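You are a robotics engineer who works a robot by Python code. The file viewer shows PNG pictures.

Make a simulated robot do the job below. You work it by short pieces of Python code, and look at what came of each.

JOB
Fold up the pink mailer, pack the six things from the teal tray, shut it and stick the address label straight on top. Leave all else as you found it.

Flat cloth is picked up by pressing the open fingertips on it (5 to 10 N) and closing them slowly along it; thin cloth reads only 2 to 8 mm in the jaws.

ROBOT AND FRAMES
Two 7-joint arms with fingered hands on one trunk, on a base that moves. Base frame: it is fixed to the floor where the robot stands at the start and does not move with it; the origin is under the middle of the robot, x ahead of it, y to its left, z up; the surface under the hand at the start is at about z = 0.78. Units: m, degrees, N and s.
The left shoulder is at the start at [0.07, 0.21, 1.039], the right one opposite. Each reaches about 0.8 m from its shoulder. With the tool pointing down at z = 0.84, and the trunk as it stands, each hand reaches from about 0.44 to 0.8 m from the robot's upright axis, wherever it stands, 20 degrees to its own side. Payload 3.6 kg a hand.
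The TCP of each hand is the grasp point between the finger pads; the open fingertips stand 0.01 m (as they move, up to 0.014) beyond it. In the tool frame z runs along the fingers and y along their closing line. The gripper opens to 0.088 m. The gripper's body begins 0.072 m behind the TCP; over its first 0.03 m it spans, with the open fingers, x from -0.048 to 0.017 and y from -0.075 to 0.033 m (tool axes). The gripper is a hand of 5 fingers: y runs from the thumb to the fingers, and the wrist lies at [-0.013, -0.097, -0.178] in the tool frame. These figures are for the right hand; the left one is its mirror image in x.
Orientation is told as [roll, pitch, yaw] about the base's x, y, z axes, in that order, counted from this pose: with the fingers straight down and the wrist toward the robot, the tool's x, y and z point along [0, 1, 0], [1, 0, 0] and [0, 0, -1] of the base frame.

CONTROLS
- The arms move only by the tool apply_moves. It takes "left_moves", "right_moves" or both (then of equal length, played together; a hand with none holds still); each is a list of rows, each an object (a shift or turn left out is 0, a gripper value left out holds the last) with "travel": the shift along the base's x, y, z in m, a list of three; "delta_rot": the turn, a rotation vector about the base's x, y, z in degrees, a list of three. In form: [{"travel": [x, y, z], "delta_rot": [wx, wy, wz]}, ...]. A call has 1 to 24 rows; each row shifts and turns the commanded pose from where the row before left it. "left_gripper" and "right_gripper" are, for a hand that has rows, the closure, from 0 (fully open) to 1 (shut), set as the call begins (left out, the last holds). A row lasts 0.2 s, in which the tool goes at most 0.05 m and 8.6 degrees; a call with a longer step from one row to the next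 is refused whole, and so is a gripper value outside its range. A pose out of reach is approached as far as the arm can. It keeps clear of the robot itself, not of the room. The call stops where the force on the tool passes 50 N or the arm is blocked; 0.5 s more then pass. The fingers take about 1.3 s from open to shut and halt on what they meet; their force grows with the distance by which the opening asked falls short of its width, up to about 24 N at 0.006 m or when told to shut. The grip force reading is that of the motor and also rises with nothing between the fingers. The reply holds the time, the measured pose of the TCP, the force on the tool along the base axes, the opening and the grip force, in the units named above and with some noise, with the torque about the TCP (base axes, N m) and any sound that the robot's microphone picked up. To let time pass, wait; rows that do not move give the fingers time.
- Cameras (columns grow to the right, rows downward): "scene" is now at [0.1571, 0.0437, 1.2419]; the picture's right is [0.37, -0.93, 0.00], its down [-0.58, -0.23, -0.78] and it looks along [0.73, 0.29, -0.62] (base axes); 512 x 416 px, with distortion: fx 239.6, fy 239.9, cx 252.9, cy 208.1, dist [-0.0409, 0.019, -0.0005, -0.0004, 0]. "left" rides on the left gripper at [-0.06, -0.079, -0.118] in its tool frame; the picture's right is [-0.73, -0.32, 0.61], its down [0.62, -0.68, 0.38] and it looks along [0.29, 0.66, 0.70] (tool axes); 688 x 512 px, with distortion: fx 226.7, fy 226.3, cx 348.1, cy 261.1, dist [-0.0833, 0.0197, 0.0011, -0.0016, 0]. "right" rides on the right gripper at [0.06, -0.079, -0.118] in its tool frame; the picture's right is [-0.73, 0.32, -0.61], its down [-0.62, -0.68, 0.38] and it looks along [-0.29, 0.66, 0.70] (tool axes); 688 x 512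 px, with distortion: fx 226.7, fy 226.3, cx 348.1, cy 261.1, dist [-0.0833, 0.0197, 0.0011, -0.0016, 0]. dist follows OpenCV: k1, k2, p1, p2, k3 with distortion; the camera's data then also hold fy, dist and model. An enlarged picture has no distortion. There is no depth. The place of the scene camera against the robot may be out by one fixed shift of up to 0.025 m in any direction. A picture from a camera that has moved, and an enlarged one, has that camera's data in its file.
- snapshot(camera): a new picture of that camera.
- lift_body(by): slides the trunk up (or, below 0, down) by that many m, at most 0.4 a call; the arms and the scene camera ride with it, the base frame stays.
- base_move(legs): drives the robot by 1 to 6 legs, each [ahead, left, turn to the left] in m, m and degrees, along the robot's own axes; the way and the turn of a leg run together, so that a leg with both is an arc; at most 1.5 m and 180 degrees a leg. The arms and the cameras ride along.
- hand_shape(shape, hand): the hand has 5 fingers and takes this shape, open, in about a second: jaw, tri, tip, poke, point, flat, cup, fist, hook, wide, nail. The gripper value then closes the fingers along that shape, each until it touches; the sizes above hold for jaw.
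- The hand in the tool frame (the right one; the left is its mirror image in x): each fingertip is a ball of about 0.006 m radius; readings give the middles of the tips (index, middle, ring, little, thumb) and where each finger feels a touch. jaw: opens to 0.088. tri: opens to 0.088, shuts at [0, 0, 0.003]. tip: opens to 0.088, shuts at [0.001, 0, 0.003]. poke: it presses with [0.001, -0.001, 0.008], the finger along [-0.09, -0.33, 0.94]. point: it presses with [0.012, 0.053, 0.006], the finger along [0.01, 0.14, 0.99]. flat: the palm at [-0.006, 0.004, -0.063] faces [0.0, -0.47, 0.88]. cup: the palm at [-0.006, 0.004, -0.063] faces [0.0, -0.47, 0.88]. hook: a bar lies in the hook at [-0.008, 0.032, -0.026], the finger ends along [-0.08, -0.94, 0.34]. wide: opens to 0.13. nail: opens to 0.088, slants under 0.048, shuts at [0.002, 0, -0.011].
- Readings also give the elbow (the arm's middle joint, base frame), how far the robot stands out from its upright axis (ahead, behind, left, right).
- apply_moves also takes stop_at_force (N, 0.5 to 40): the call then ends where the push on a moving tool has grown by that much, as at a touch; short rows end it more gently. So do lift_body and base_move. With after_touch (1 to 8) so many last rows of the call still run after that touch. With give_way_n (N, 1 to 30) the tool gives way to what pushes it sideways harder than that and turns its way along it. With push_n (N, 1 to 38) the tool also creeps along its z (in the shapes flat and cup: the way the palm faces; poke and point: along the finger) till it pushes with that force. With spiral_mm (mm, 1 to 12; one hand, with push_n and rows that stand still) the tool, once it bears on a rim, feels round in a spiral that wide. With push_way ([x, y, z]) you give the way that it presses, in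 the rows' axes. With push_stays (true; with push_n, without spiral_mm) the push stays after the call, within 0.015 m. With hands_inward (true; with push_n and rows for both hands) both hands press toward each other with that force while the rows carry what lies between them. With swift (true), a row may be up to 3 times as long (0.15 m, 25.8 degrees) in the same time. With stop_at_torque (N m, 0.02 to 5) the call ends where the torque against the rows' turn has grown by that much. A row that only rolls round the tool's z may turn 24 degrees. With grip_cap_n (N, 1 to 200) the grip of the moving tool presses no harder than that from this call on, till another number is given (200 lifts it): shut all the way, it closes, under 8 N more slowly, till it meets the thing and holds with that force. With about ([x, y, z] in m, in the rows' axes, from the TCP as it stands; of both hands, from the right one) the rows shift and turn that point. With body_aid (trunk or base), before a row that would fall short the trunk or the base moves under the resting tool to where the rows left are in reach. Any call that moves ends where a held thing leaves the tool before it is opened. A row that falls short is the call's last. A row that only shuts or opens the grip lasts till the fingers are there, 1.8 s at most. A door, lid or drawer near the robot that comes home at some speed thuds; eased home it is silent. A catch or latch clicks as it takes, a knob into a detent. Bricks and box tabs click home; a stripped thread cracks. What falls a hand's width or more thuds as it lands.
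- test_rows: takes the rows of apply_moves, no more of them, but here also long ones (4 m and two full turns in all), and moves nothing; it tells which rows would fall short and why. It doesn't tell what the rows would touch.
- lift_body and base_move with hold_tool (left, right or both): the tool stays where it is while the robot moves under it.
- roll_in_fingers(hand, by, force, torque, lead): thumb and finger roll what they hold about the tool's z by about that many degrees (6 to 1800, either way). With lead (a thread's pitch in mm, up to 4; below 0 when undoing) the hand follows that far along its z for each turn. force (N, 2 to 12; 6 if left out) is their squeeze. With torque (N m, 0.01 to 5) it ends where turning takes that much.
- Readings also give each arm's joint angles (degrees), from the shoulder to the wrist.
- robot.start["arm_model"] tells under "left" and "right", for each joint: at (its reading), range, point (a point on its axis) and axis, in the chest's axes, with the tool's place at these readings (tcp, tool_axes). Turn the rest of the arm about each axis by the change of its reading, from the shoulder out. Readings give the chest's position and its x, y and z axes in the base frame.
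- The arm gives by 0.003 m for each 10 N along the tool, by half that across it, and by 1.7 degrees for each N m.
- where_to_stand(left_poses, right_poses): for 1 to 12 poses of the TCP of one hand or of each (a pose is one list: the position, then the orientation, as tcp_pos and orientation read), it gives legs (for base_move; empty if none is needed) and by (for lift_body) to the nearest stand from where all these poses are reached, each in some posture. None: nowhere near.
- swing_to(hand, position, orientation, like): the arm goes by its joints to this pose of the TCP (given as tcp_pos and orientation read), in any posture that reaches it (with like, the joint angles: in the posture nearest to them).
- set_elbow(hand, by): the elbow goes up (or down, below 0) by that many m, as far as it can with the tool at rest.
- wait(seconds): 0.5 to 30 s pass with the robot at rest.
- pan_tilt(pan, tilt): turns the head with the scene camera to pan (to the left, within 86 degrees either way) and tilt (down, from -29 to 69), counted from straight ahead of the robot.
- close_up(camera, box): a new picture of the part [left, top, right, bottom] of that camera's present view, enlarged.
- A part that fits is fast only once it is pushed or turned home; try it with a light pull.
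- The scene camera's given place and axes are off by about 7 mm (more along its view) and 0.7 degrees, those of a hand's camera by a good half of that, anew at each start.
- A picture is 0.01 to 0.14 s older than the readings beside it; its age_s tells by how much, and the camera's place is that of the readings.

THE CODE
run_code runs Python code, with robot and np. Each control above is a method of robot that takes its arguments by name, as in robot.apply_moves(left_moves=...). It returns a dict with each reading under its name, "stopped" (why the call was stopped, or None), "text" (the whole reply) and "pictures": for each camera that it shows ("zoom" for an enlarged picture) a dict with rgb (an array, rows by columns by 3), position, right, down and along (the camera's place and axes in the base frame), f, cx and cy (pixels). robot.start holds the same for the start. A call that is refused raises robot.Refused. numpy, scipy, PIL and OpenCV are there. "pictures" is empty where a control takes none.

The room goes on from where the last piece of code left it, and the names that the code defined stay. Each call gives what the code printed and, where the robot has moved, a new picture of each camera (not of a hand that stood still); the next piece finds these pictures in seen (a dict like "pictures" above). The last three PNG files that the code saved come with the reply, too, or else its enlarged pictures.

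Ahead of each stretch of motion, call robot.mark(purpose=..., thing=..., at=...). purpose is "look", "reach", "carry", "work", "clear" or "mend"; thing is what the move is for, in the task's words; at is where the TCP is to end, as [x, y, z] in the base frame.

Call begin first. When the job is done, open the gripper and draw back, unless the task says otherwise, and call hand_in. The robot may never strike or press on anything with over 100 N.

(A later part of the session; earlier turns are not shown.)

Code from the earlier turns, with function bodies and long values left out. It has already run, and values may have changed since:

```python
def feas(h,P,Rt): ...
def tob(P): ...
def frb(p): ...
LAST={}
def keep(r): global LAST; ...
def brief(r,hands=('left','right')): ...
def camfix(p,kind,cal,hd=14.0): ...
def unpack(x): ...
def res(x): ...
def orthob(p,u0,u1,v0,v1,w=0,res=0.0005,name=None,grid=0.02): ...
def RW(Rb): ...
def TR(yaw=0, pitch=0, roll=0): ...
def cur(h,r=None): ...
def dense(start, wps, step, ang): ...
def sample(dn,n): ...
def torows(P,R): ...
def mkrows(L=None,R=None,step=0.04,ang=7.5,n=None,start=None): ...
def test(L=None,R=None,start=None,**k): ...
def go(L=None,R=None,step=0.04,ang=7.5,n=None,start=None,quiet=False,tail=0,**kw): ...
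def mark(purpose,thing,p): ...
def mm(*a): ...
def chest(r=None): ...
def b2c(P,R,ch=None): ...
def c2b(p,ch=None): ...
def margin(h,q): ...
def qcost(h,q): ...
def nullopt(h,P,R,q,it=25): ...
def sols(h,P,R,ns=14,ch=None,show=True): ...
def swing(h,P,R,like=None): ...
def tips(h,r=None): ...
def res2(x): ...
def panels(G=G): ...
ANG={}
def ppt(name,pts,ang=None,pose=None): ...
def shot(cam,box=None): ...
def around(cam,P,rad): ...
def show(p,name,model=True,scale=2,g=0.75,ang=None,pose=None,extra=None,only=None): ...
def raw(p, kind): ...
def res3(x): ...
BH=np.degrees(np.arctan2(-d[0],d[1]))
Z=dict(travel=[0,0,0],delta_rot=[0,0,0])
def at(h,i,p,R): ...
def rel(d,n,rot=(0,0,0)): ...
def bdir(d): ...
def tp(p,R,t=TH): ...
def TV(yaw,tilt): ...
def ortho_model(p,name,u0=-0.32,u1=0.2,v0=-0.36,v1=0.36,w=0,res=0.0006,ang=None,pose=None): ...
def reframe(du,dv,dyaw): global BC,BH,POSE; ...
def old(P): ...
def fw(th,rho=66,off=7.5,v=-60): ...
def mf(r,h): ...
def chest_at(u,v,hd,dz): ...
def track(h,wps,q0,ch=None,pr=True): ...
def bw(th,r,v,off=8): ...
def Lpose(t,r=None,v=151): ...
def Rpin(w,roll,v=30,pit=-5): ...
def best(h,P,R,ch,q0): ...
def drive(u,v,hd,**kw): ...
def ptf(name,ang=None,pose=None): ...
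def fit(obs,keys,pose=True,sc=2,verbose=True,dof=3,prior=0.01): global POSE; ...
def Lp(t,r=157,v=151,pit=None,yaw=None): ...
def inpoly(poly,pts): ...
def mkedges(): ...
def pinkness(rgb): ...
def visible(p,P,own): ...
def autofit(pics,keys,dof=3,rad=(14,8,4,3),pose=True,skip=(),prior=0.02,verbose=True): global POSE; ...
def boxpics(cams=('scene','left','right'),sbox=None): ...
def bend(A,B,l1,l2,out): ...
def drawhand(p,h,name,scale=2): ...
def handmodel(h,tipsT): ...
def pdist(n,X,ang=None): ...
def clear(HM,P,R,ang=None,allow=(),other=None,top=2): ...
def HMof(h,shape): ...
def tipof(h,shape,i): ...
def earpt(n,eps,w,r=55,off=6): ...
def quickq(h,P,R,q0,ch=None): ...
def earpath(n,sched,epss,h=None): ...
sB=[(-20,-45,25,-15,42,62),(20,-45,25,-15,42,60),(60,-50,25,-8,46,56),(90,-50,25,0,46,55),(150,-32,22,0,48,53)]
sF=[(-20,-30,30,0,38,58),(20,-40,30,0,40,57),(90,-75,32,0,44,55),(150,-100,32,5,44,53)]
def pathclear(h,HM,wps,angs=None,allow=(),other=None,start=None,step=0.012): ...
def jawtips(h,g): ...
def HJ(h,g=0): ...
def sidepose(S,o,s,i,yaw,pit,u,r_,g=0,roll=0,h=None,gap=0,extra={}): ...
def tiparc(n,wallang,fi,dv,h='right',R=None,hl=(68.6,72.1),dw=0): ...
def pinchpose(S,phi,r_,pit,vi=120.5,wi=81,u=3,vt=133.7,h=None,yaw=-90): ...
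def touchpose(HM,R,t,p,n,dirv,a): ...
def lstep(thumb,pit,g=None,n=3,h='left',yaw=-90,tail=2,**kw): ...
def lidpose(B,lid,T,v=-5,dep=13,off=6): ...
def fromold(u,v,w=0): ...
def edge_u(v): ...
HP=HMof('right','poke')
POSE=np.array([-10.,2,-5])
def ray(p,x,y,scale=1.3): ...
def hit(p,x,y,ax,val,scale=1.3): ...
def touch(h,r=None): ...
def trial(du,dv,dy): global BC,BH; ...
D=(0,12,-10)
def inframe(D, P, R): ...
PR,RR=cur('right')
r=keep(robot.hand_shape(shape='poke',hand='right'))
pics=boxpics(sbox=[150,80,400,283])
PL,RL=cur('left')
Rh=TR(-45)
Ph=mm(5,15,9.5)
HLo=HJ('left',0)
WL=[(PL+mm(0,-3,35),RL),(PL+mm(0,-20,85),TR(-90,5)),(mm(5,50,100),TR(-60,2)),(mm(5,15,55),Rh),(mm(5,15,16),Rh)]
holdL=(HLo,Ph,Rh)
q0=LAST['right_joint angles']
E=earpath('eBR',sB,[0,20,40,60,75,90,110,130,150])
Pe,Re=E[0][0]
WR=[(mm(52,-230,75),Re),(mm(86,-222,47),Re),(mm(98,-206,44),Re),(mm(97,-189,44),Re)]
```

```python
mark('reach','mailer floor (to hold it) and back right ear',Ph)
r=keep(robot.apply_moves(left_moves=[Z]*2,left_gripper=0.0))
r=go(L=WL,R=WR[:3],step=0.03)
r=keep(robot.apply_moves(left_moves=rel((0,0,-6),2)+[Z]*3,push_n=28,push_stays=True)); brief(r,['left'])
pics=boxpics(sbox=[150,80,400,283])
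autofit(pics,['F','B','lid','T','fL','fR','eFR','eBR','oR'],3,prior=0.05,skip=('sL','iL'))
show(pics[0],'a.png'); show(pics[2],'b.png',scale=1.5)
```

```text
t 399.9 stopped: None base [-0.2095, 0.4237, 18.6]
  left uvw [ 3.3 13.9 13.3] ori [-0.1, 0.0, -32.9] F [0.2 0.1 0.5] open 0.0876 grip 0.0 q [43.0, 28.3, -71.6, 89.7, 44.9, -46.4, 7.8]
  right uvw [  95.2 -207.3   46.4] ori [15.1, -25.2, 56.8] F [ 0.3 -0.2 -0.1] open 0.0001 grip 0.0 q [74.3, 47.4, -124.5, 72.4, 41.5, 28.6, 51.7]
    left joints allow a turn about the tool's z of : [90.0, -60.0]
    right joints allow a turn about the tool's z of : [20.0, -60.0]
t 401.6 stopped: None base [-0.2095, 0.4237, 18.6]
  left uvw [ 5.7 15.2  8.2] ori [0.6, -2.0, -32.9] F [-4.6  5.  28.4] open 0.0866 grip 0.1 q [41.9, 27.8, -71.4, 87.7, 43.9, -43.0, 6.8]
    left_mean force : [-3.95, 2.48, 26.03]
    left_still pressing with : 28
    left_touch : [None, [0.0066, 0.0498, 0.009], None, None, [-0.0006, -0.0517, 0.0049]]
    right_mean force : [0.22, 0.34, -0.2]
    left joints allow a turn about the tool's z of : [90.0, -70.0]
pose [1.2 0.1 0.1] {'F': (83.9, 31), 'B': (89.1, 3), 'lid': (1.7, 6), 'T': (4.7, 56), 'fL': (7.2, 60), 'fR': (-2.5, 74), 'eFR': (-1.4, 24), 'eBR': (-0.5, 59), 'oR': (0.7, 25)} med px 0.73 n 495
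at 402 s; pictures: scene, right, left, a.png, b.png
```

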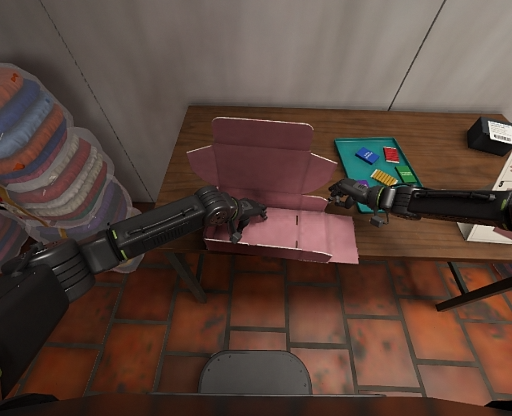

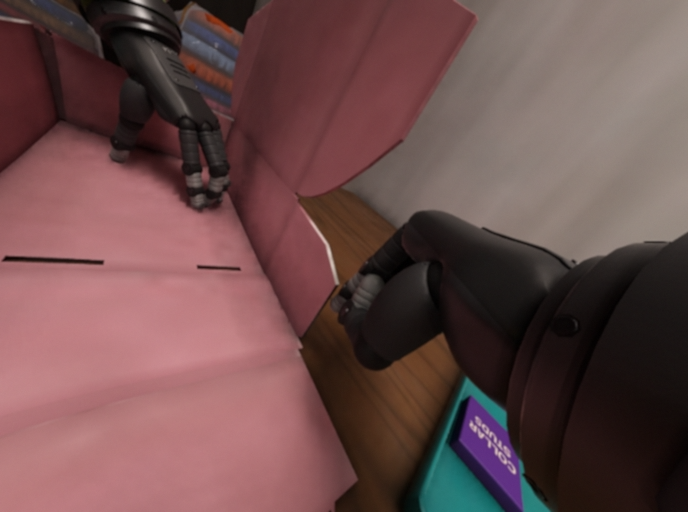

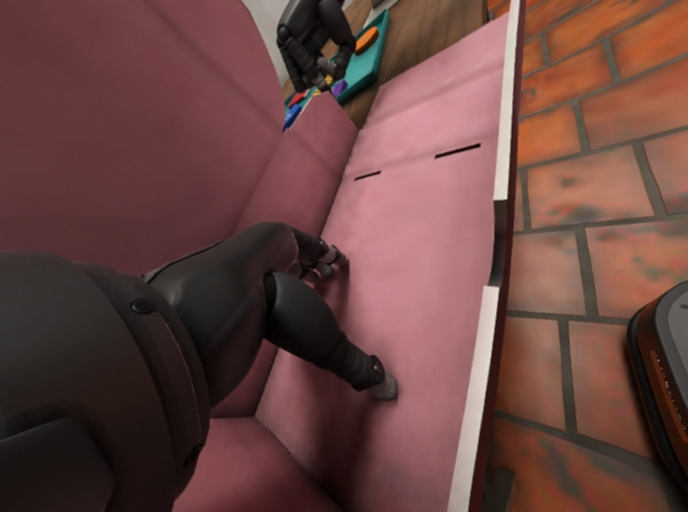

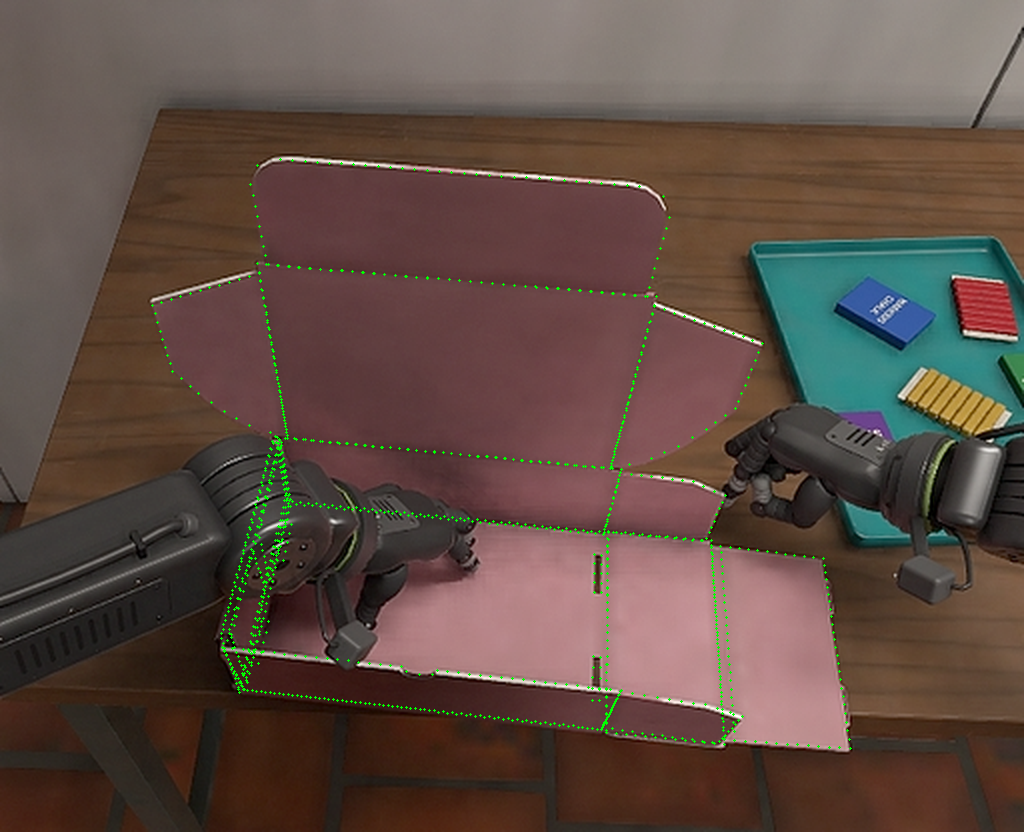

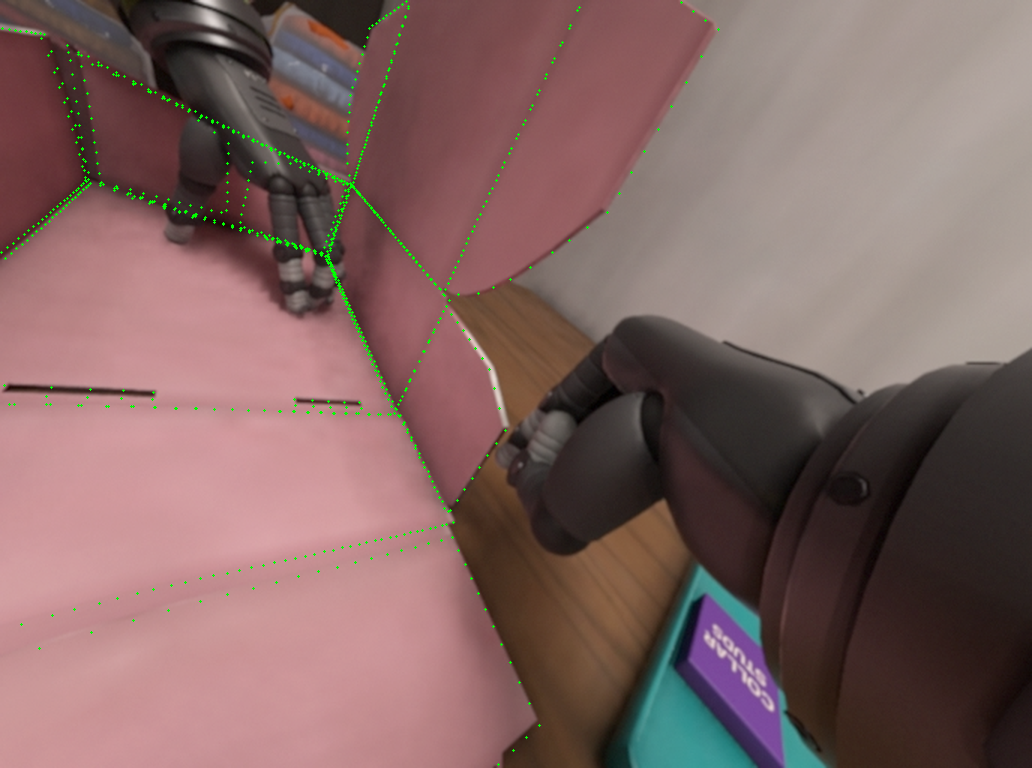

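```python
reframe(*POSE[:3]); ANG.update(F=85,fR=0)
E=earpath('eBR',sB,[0,20,40,60,75,90,110,130,150])
mark('work','back right ear: fold it in',E[-1][0][0])
r=go(R=[(mm(96,-189,44),Re)]+[e[0] for e in E[1:]],step=0.014,ang=6)
print(touch('right'))
ANG['eBR']=148
pics=boxpics(sbox=[150,80,400,283])
autofit(pics,['F','B','lid','T','fR','eFR','eBR','oR'],3,prior=0.05,skip=('sL','iL'))
show(pics[0],'a.png'); show(pics[2],'b.png',scale=1.5)
```

```text
t 405.9 stopped: None base [-0.2095, 0.4237, 18.6]
  right uvw [ 52.1 -86.3  51.2] ori [0.0, -21.5, 44.5] F [-1.6 -0.3  0.4] open 0.0001 grip 0.0 q [19.1, 31.8, -45.1, 100.3, 10.7, -36.6, 29.6]
    left_still pressing with : 28
    left_touch : [[-0.0047, 0.0482, 0.0071], [0.0079, 0.0588, 0.0072], None, None, [-0.0015, -0.0561, 0.0046]]
    right_touch : [[0.0019, 0.0149, -0.0108], None, None, None, None]
    right joints allow a turn about the tool's z of : [70.0, -40.0]
[[59.4, -79.4, 66.7], None, None, None, None]
pose [-0.5  0.9  0. ] {'F': (83.4, 18), 'B': (88.4, 4), 'lid': (2.1, 7), 'T': (5.6, 55), 'fR': (0.6, 43), 'eFR': (-1.0, 18), 'eBR': (154.3, 11), 'oR': (0.9, 45)} med px 0.67 n 359
at 406 s; pictures: scene, right, left, a.png, b.png
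```

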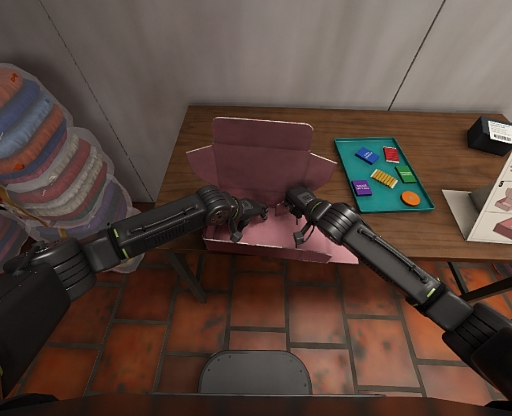

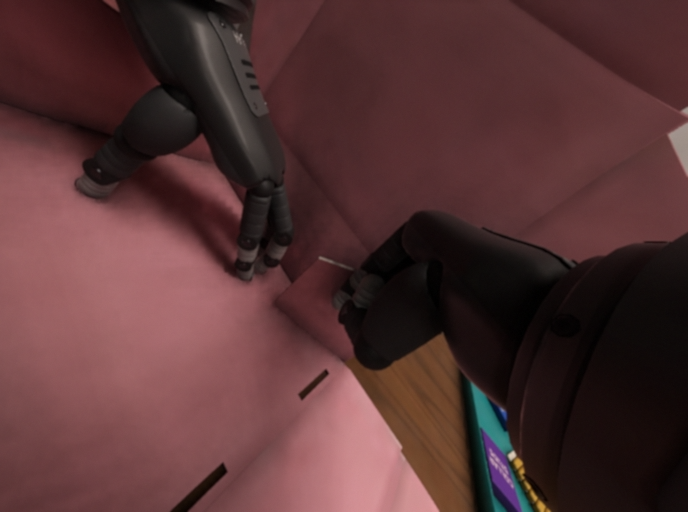

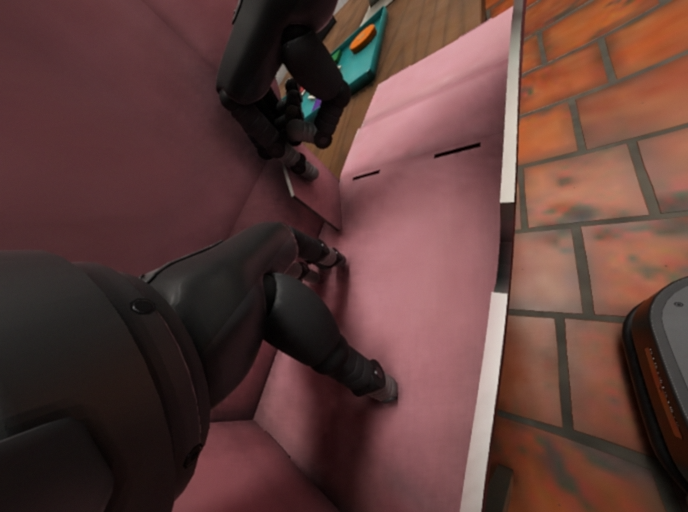

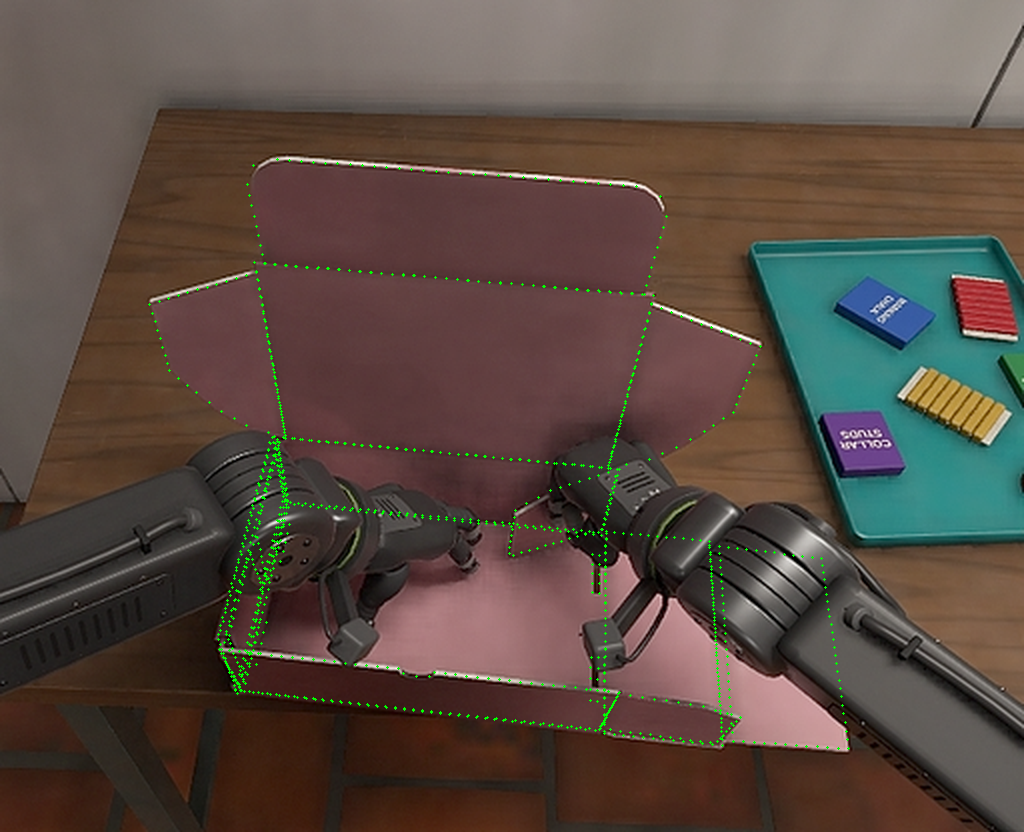

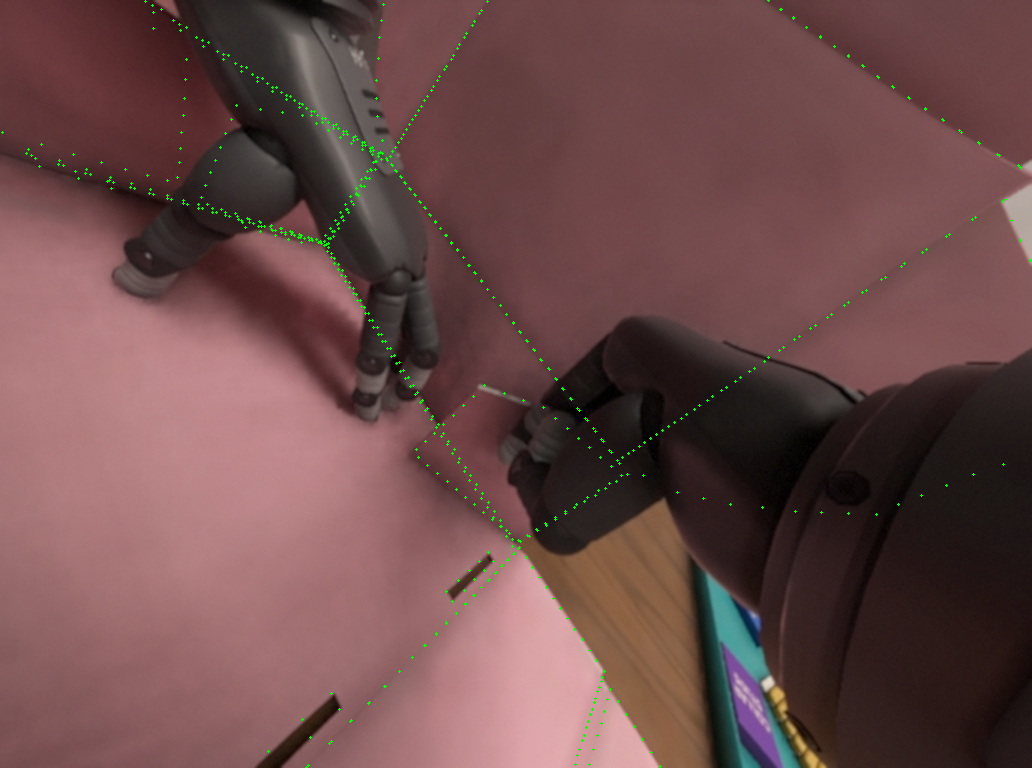

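```python
ANG.update(F=84.5,B=88.7,eBR=90,eFR=0,fR=0)
back=[e[0] for e in earpath('eBR',sB,[130,110,90])]
EF=earpath('eFR',sF,[0,20,40,60,75,90,110,130,150])
for (pr_,a) in EF: print((pr_[0]*1000).round(0),clear(HP,*pr_,a,allow=[('t0','eFR')],other=holdL,top=3))
Pf,Rf_=EF[0][0]
WR=[(mm(10,-175,55),TR(45,26)),(mm(-45,-226,52),TR(40,28)),(mm(-90,-228,44),Rf_),(mm(-103,-208,41),Rf_),(mm(-101,-187,40),Rf_)]
print(pathclear('right',HP,WR,other=holdL,start=back[-1]))
print(pathclear('right',HP,WR[1:4],other=holdL,start=WR[0]))
test(R=back+WR+[e[0] for e in EF[1:]])
Q=track('right',[cur('right')]+back+WR+[e[0] for e in EF[1:]],LAST['right_joint angles'])
```

```text
[ -94. -182.   41.] [(-2, 'f1', 'eFR'), (33, 't0', 'oR'), (41, 't0', 'sR')]
[ -74. -181.   42.] [(-1, 'f1', 'eFR'), (33, 't0', 'oR'), (40, 't0', 'sR')]
[ -55. -173.   43.] [(0, 'f1', 'eFR'), (34, 't0', 'oR'), (43, 'f4', 'sR')]
[ -41. -159.   44.] [(1, 'f1', 'eFR'), (36, 't0', 'oR'), (44, 'f1', 'eBR')]
[ -34. -146.   45.] [(2, 'f0', 'eFR'), (32, 'f1', 'eBR'), (37, 't0', 'oR')]
[ -30. -132.   46.] [(2, 'f0', 'eFR'), (25, 'f2', 'eBR'), (38, 't0', 'base')]
[ -31. -113.   46.] [(2, 'f0', 'eFR'), (16, 'f2', 'eBR'), (38, 't0', 'base')]
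[-38. -95.  46.] [(2, 'f0', 'eFR'), (19, 'f3', 'eBR'), (33, 'f4', 'F')]
[-51. -82.  46.] [(1, 'f0', 'eFR'), (23, 'f0', 'F'), (31, 't3', 'eBR')]
[((-1, 'f0', 'eBR'), (np.float64(27.0), np.float64(-132.0), np.float64(48.0))), ((3, 'f1', 'eFR'), (np.float64(-101.0), np.float64(-187.0), np.float64(40.0))), ((8, 't0', 'eFR'), (np.float64(-102.0), np.float64(-199.0), np.float64(41.0)))]
[((10, 't0', 'eFR'), (np.float64(-103.0), np.float64(-208.0), np.float64(41.0))), ((12, 't0', 'eFR'), (np.float64(-97.0), np.float64(-217.0), np.float64(42.0))), ((18, 't0', 'eFR'), (np.float64(-91.0), np.float64(-227.0), np.float64(44.0)))]
every row is in reach
right fingertips at the last pose, as now bent (base frame): [[0.221, 0.494, 0.826], [0.237, 0.471, 0.86], [0.25, 0.47, 0.865], [0.261, 0.47, 0.869], [0.224, 0.47, 0.854]]
right err mm 0.3 min margins [ 38.  56.  69.  23. 125.  37.  97.] start [ 22.  33. -49.  99.  10. -36.  33.] end [ 42.  44. -75.  84. -39.  44.  74.]
at 406 s; pictures: scene
```

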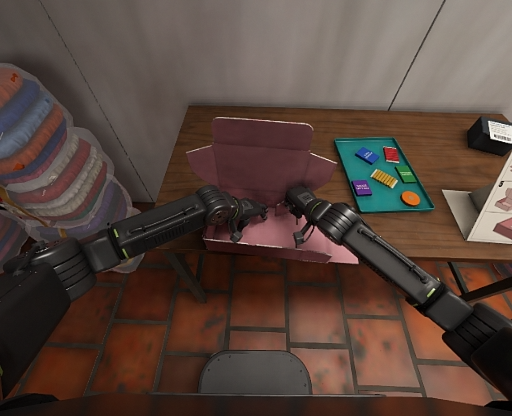

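```python
mark('reach','front right ear',WR[-1][0])
r=go(R=[(p,R_,0.7) for p,R_ in back]+WR[:3]+[(p,R_,0.6) for p,R_ in WR[3:]],step=0.032,ang=7.5)
pics=boxpics(sbox=[150,80,400,283])
autofit(pics,['F','B','lid','T','fR','eFR','eBR','oR'],3,prior=0.05,skip=('sL','iL'))
show(pics[0],'a.png'); show(pics[1],'b.png',scale=1.5)
```

```text
t 408.9 stopped: None base [-0.2095, 0.4237, 18.6]
  right uvw [-103.7 -186.8   37.9] ori [0.4, -30.0, 46.8] F [ 0.   0.2 -0.2] open 0.0001 grip 0.0 q [-28.0, 41.3, -17.4, 121.0, 7.2, -12.6, 19.2]
    left_still pressing with : 28
    left_touch : [None, [0.006, 0.0527, 0.008], None, None, [-0.0018, -0.0536, 0.0066]]
    right joints allow a turn about the tool's z of : [50.0, -40.0]
pose [-1.   0.8 -0.2] {'F': (84.1, 47), 'B': (89.0, 4), 'lid': (1.1, 11), 'T': (5.4, 76), 'fR': (-1.4, 70), 'eFR': (-1.2, 39), 'eBR': (80.7, 33), 'oR': (0.8, 37)} med px 0.58 n 522
at 410 s; pictures: scene, right, a.png, b.png
```

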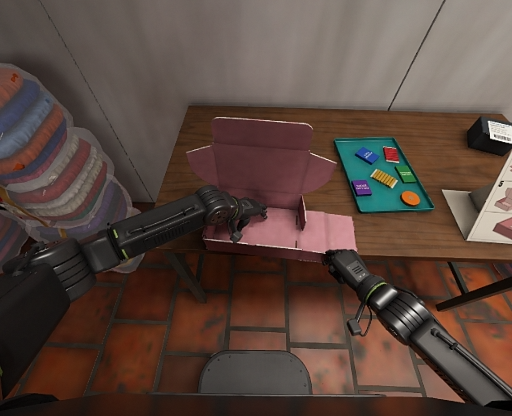

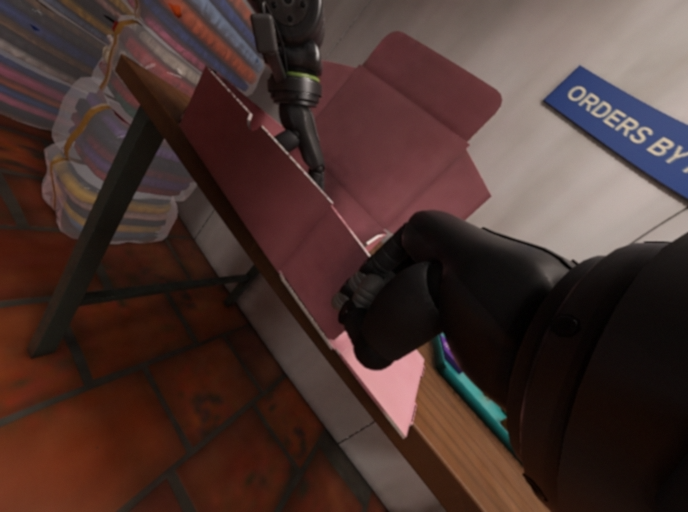

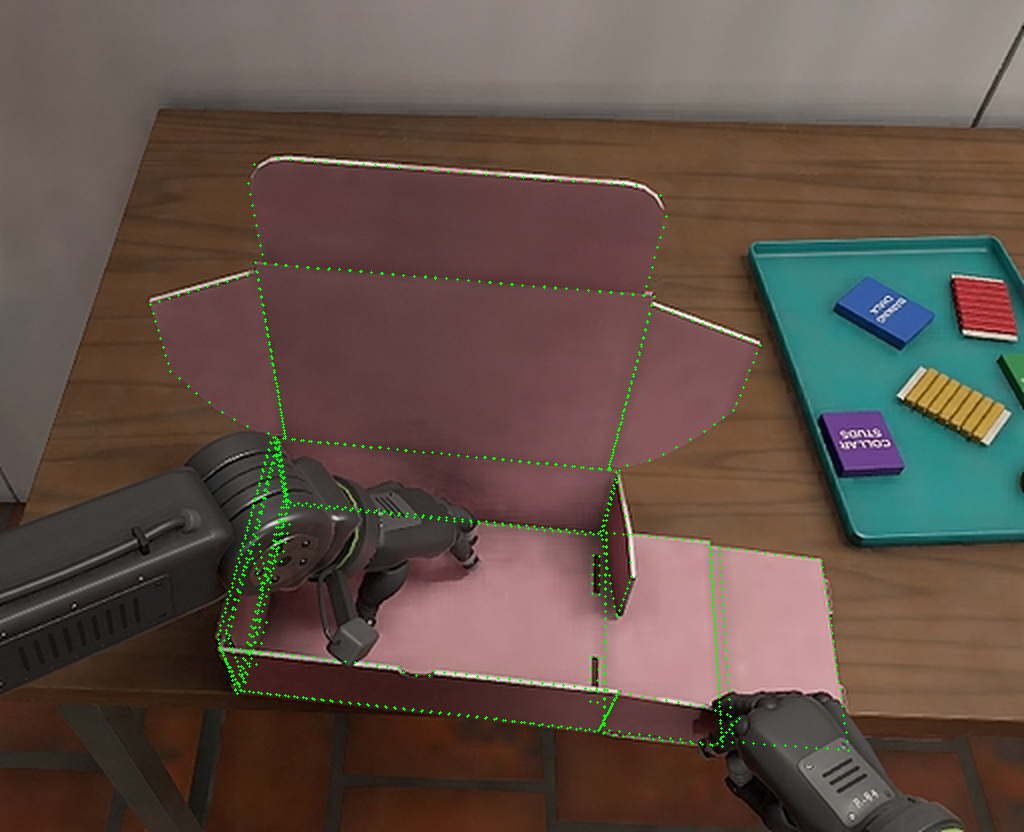

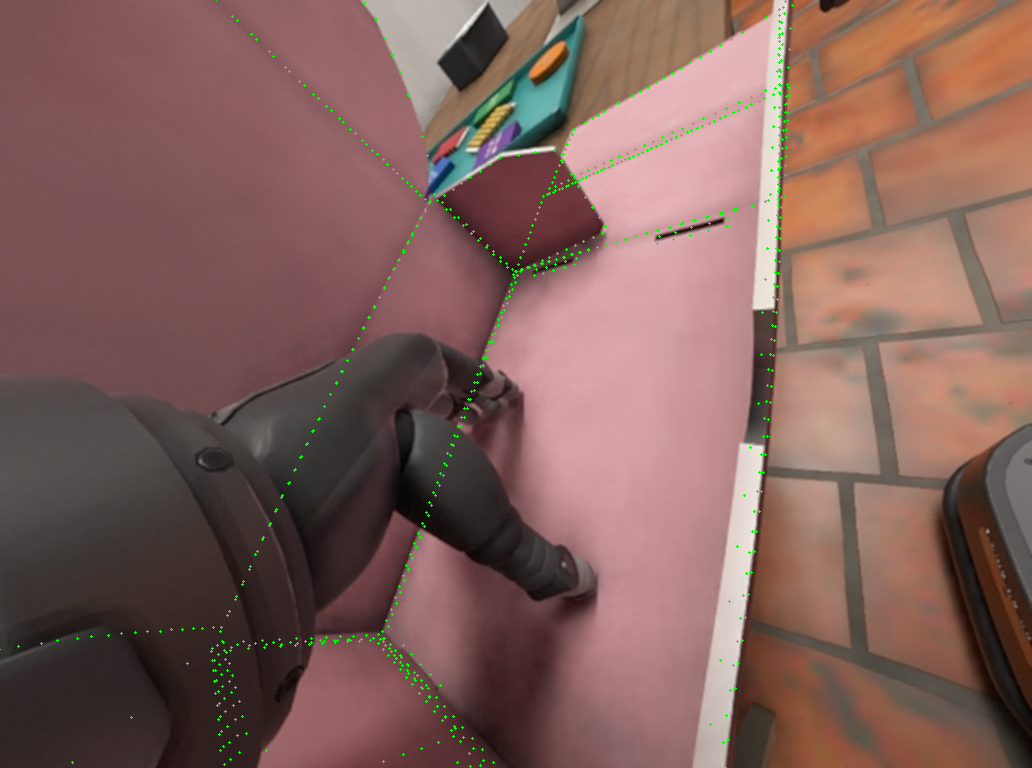

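```python
reframe(*POSE[:3]); ANG.update(F=86,eBR=81,fR=0)
EF=earpath('eFR',sF,[0,20,40,60,75,90,110,130,150])
print([clear(HP,*pr_,a,allow=[('t0','eFR'),('f0','eFR'),('f1','eFR')],other=holdL,top=1) for pr_,a in EF[4:]])
mark('work','front right ear: fold it in',EF[-1][0][0])
r=go(R=[e[0] for e in EF],step=0.014,ang=6)
print(touch('right'))
ANG['eFR']=148
pics=boxpics(sbox=[150,80,400,283])
autofit(pics,['F','B','lid','T','fR','eFR','eBR','oR'],3,prior=0.05,skip=('sL','iL'))
show(pics[0],'a.png'); show(pics[1],'b.png',scale=1.5)
```

```text
[[(13, 't1', 'eFR')], [(14, 't1', 'eFR')], [(15, 'f2', 'eBR')], [(15, 't4', 'eFR')], [(11, 't4', 'eFR')]]
t 414.3 stopped: None base [-0.2095, 0.4237, 18.6]
  right uvw [-49.7 -81.9  48.1] ori [-5.3, -32.3, 112.2] F [ 0.5  0.3 -0.1] open 0.0001 grip 0.0 q [65.6, 43.6, -112.3, 85.0, 0.5, 37.5, 46.7]
    left_still pressing with : 28
    left_touch : [None, [0.007, 0.0526, 0.0098], None, None, [-0.0029, -0.0556, 0.0055]]
    right_touch : [[0.0065, 0.0119, -0.0091], None, None, None, None]
    right joints allow a turn about the tool's z of : [130.0, -230.0]
[[-57.9, -77.8, 61.6], None, None, None, None]
pose [ 0.2  0.3 -0.1] {'F': (84.5, 19), 'B': (90.2, 6), 'lid': (-0.7, 8), 'T': (6.3, 69), 'fR': (-1.4, 49), 'eFR': (149.8, 31), 'eBR': (80.2, 32), 'oR': (1.0, 34)} med px 0.69 n 384
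at 416 s; pictures: scene, right, a.png, b.png
```

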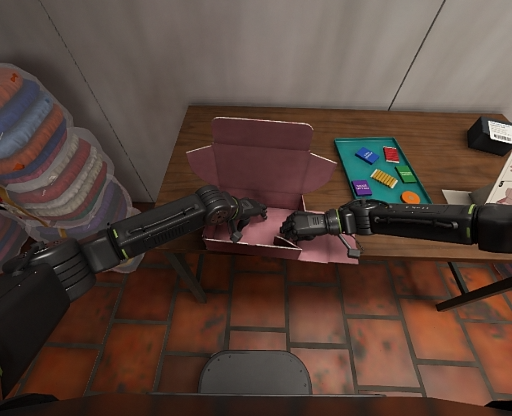

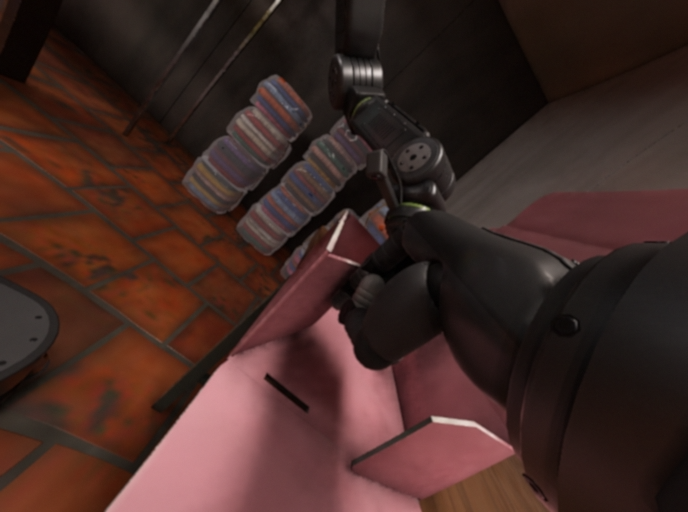

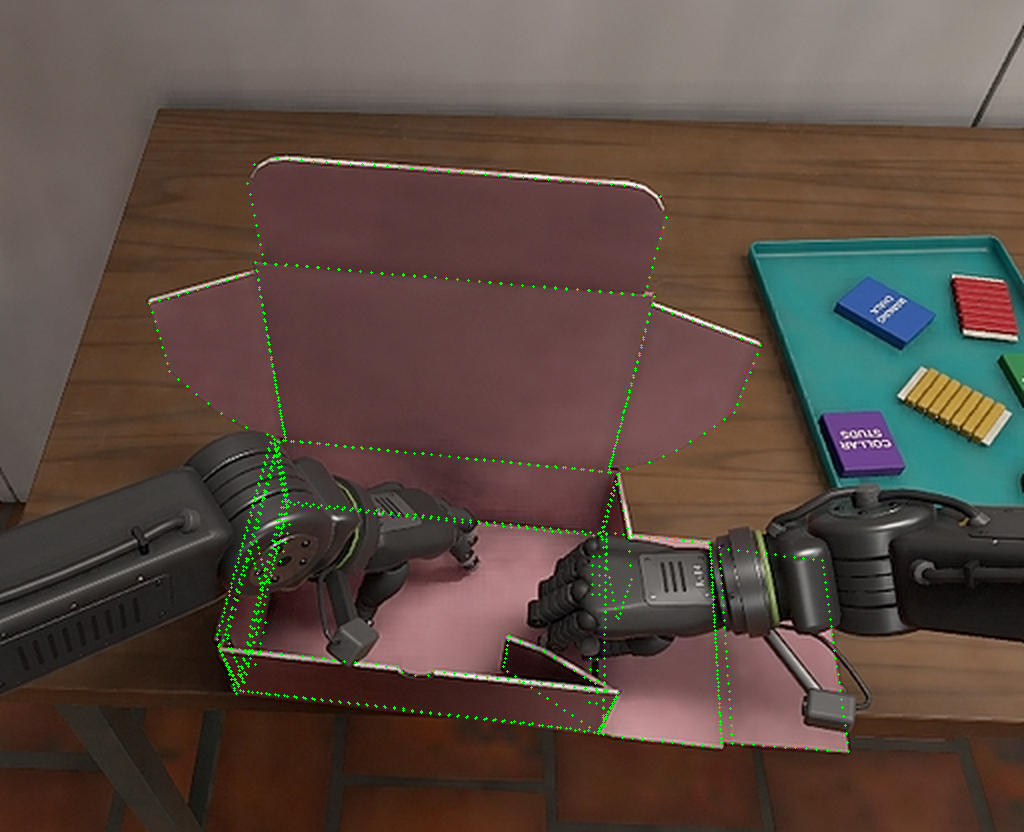

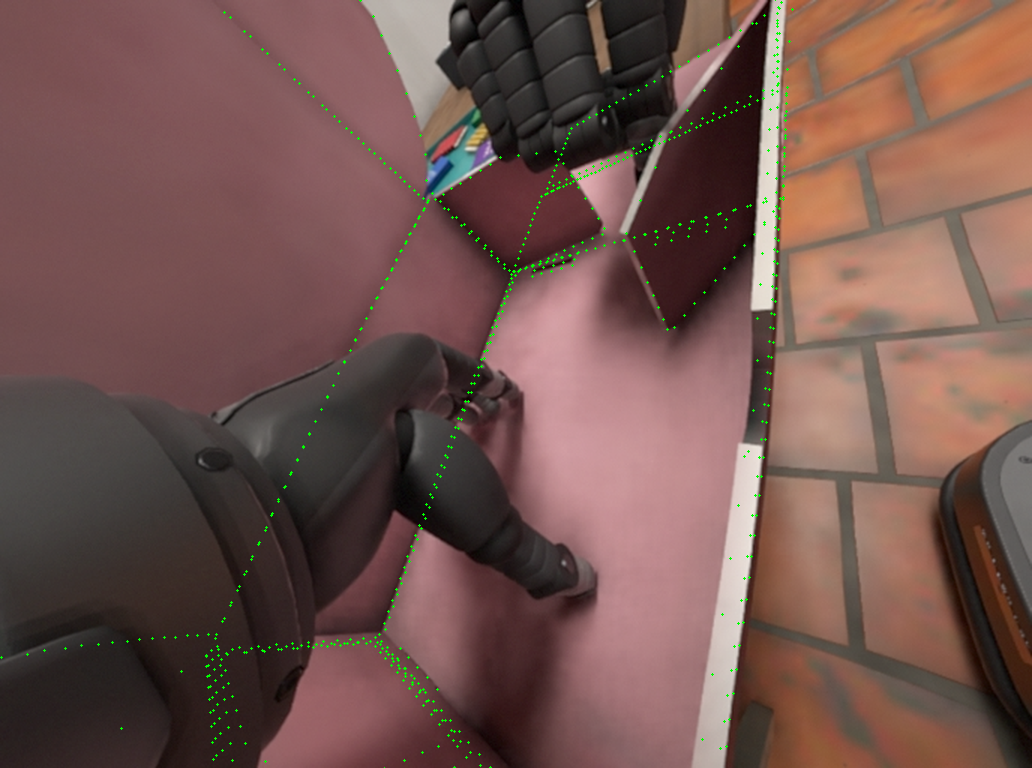

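```python
ANG.update(F=84.5,B=89,lid=1,eBR=80.5,eFR=88,fR=0)
back=[e[0] for e in earpath('eFR',sF,[130,110,90,78])]
nb=[e[0] for e in earpath('eBR',sB,[72,93])]
Rn=TR(60,28)
pa,pb=[earpt('eBR',e,44,55)[0] for e in (72,94)]
nb=[tp(pa,Rn,tipof('right','poke',0)),tp(pb,Rn,tipof('right','poke',0))]
W=[(mm(-10,-155,46),TR(64,30)),nb[0]]
print(pathclear('right',HP,W,other=holdL,start=back[-1]), clear(HP,*nb[1],dict(ANG,eBR=94),top=3))
mark('work','right ears: let them settle square',nb[1][0])
r=go(R=[(p,R_,0.55) for p,R_ in back]+W+[(nb[1][0],Rn,0.35),(nb[0][0],Rn,0.4),(mm(0,-200,60),TR(50,32))],step=0.022,ang=6)
pics=boxpics(sbox=[150,80,400,283])
autofit(pics,['F','B','lid','T','fR','eFR','eBR','oR'],3,prior=0.05,skip=('sL','iL'))
show(pics[0],'a.png'); show(pics[1],'b.png',scale=1.5)
```

```text
[((7, 't0', 'eBR'), (np.float64(10.0), np.float64(-152.0), np.float64(46.0))), ((8, 't0', 'eBR'), (np.float64(21.0), np.float64(-151.0), np.float64(46.0))), ((8, 't0', 'eBR'), (np.float64(32.0), np.float64(-150.0), np.float64(46.0)))] [(0, 't0', 'eBR'), (21, 'f3', 'fR'), (21, 'f4', 'eFR')]
t 420.6 stopped: None base [-0.2095, 0.4237, 18.6]
  right uvw [   1.4 -200.7   58.4] ori [0.1, -31.7, 62.1] F [ 1.8  0.4 -0.1] open 0.0001 grip 0.0 q [23.2, 62.8, -62.6, 102.0, 23.9, 6.0, 29.0]
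    left_still pressing with : 28
    left_touch : [None, [0.0069, 0.0536, 0.0097], None, None, [-0.003, -0.0547, 0.0058]]
    right joints allow a turn about the tool's z of : [90.0, -260.0]
pose [-0.2  0.2 -0. ] {'F': (84.5, 49), 'B': (90.0, 8), 'lid': (-0.2, 11), 'T': (5.3, 81), 'fR': (-1.9, 73), 'eFR': (83.0, 21), 'eBR': (80.2, 37), 'oR': (0.7, 58)} med px 0.69 n 546
at 422 s; pictures: scene, right, a.png, b.png
```

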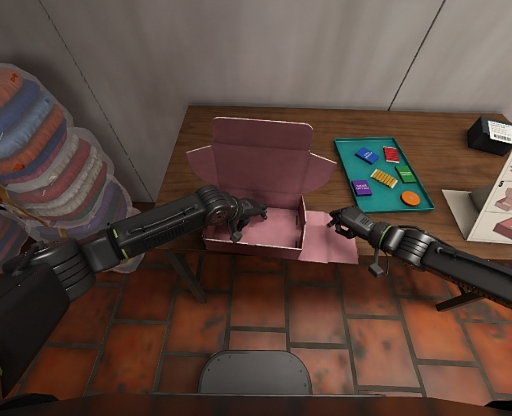

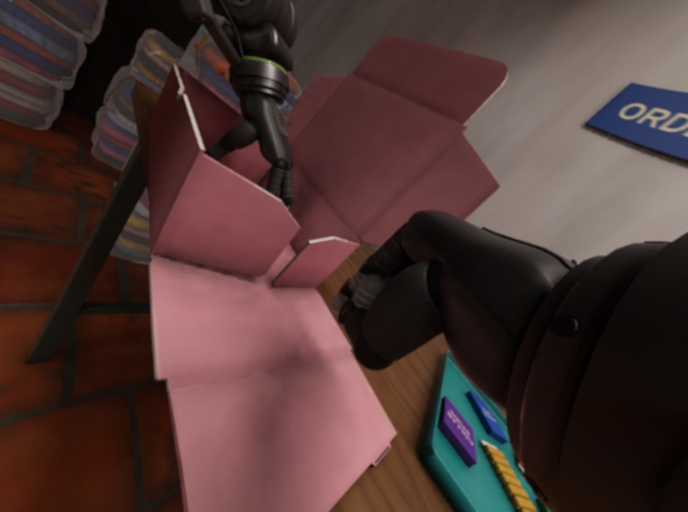

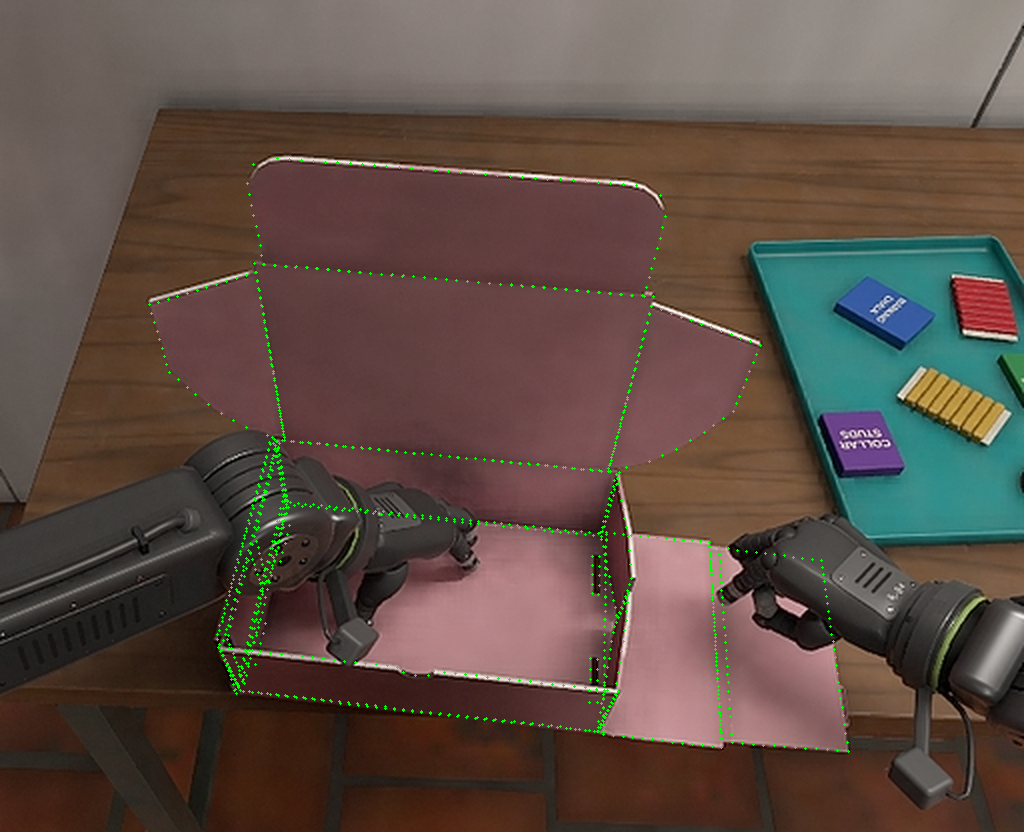

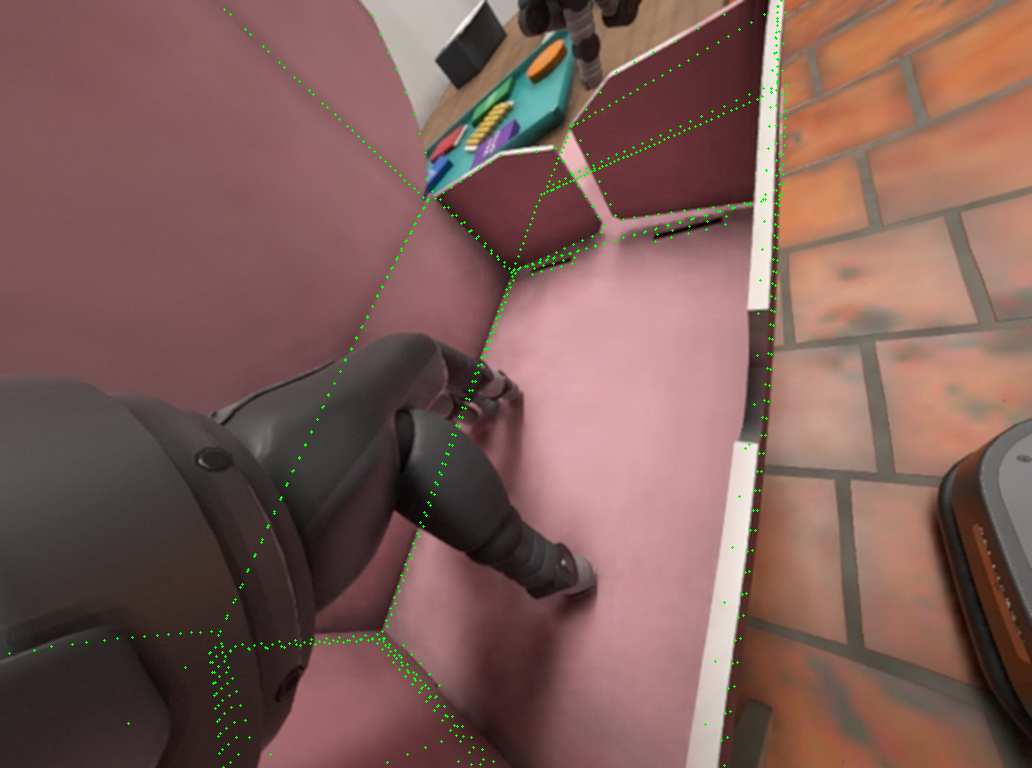

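```python
reframe(*POSE[:3]); ANG.update(F=84.5,B=89,lid=1,eBR=80.5,eFR=83,fR=0,oR=0,sR=0,iR=0)
p=around('scene',mm(-60,-270,0),40); show(p,'a.png',scale=2,only=['iR','oR','sR'],extra=[mm(edge_u(v),v,-2.7) for v in (-300,-320,-340,-360)])
schR=[(0,0,0,-35,47,-66,58),(15,8,7,-38,47,-64,58),(25,9,8,-42,46,-58,56),(35,10,9,-48,45,-50,55),(55,10,9,-62,42,-33,55),(75,10,9,-76,39,-15,55),(88,14,12,-86,37,-3,55),(89,45,8,-90,32,4,54),(90,72,19,-90,25,3,52)]
SP=[sidepose('R',*s) for s in schR]
HRo=HJ('right',0)
for s,(P,R,a,off) in zip(schR,SP):
    T=(P+jawtips('right',0)@R.T)*1000
    a=dict(a,eFR=90,eBR=90)
    print(s[:3],(P*1000).round(0),off,clear(HRo,P,R,a,allow=[(n,'iR') for n in ['f0','f1','f2','f3','t0','t1','t2','t3']],other=holdL,top=3))
P0,R0=SP[0][:2]
print(((P0+jawtips('right',0)@R0.T)*1000).round(0))
X=P0*1000+HRo[0]@R0.T; m=X[:,2]-HRo[1]<-2.7; print('max u below table',(X[m,0]+HRo[1][m]-edge_u(X[m,1])).max())
```

```text
(0, 0, 0) [-101. -282.  -64.] 26.0 [(37, 'palm', 'iR'), (48, 't0', 'sR'), (54, 't0', 'oR')]
(15, 8, 7) [ -98. -283.   -3.] 19.0 [(41, 'palm', 'iR'), (44, 't0', 'sR'), (51, 't0', 'oR')]
(25, 9, 8) [ -91. -273.   26.] 15.0 [(38, 'palm', 'iR'), (42, 't0', 'sR'), (49, 't0', 'oR')]
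(35, 10, 9) [ -82. -260.   50.] 12.5 [(38, 'palm', 'iR'), (43, 't0', 'sR'), (50, 't0', 'oR')]
(55, 10, 9) [ -59. -231.   86.] 11.0 [(45, 'palm', 'iR'), (46, 't0', 'sR'), (53, 't0', 'oR')]
(75, 10, 9) [ -33. -190.  106.] 8.5 [(48, 't0', 'sR'), (55, 't0', 'oR'), (59, 'palm', 'iR')]
(88, 14, 12) [ -15. -153.  108.] 6.5 [(48, 't0', 'sR'), (52, 'palm', 'fR'), (53, 't3', 'lid')]
(89, 45, 8) [  -5. -129.   96.] 6.0 [(36, 't4', 'oR'), (36, 't4', 'sR'), (39, 'palm', 'fR')]
(90, 72, 19) [  -6. -114.   66.] 6.0 [(25, 't4', 'oR'), (29, 'f4', 'sR'), (29, 't4', 'eFR')]
[[ -74. -258.  -29.]
 [ -66. -269.  -29.]
 [ -59. -282.  -27.]
 [ -63. -300.  -17.]
 [-129. -301. -101.]]
max u below table -4.613328208475345
at 424 s; pictures: a.png
```

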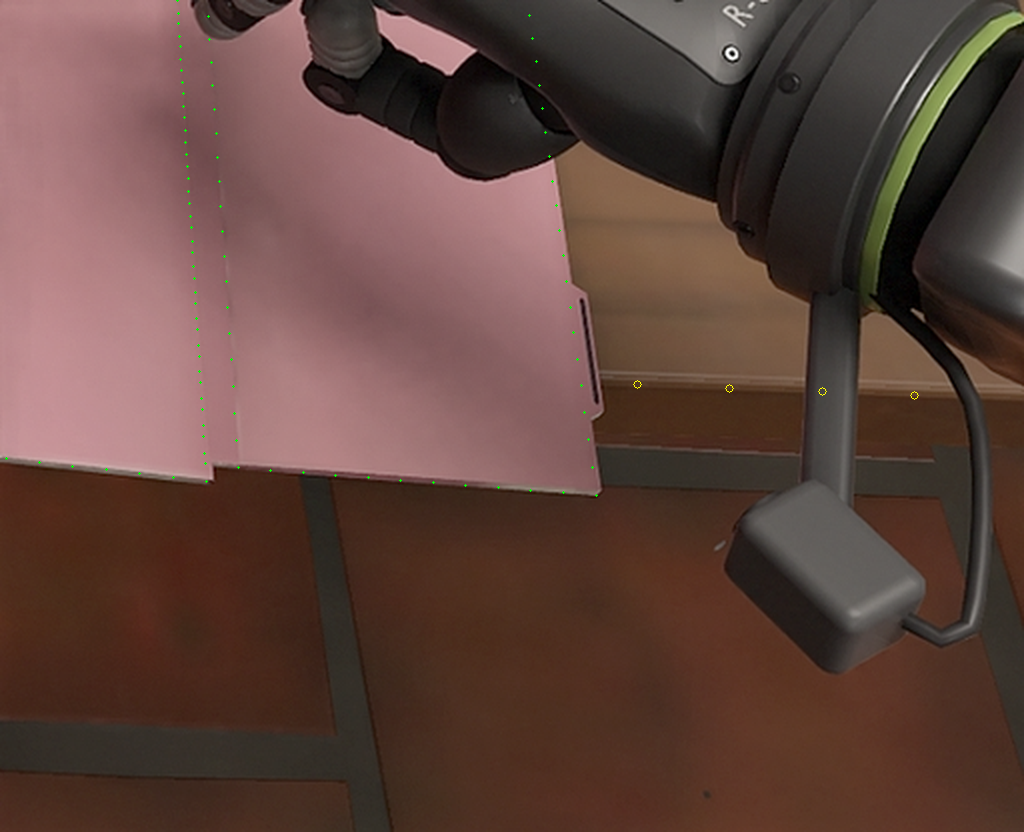

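```python
WA=[(mm(-90,-270,70),TR(40,42)),(mm(-138,-300,10),R0),(P0+mm(-38,-20,14),R0),(P0+mm(-14,-7,0),R0),(P0,R0)]
print(pathclear('right',HRo,WA[:-1]))
WS=[s[:2] for s in SP[1:]]
test(R=WA+WS)
Q=track('right',[cur('right')]+WA+WS,LAST['right_joint angles'])
print(Q[::4].round(0))
```

```text
[((9, 'f1', 'iR'), (np.float64(-115.0), np.float64(-289.0), np.float64(-64.0))), ((14, 'f1', 'iR'), (np.float64(-124.0), np.float64(-294.0), np.float64(-59.0))), ((18, 't2', 'iR'), (np.float64(-133.0), np.float64(-299.0), np.float64(-54.0)))]
every row is in reach
right fingertips at the last pose, as now bent (base frame): [[0.272, 0.472, 0.847], [0.285, 0.453, 0.883], [0.3, 0.451, 0.888], [0.31, 0.45, 0.893], [0.273, 0.453, 0.879]]
right err mm 0.3 min margins [ 32.  70.  74.  32. 114.  33.  80.] start [ 23.  63. -62. 102.  20.   6.  33.] end [ 46.  47. -73.  84. -50.  43.  92.]
[[ 23.  63. -62. 102.  20.   6.  33.]
 [-33.  62. -16. 112.  39.  21.   2.]
 [-23.  56. -40.  88.  41.  47.  -4.]
 [-12.  60. -48.  92.  47.  43.  -5.]
 [  9.  72. -57. 103.  24.  31.  24.]
 [ 36.  60. -66.  93. -25.  41.  73.]]
at 427 s; pictures: scene
```

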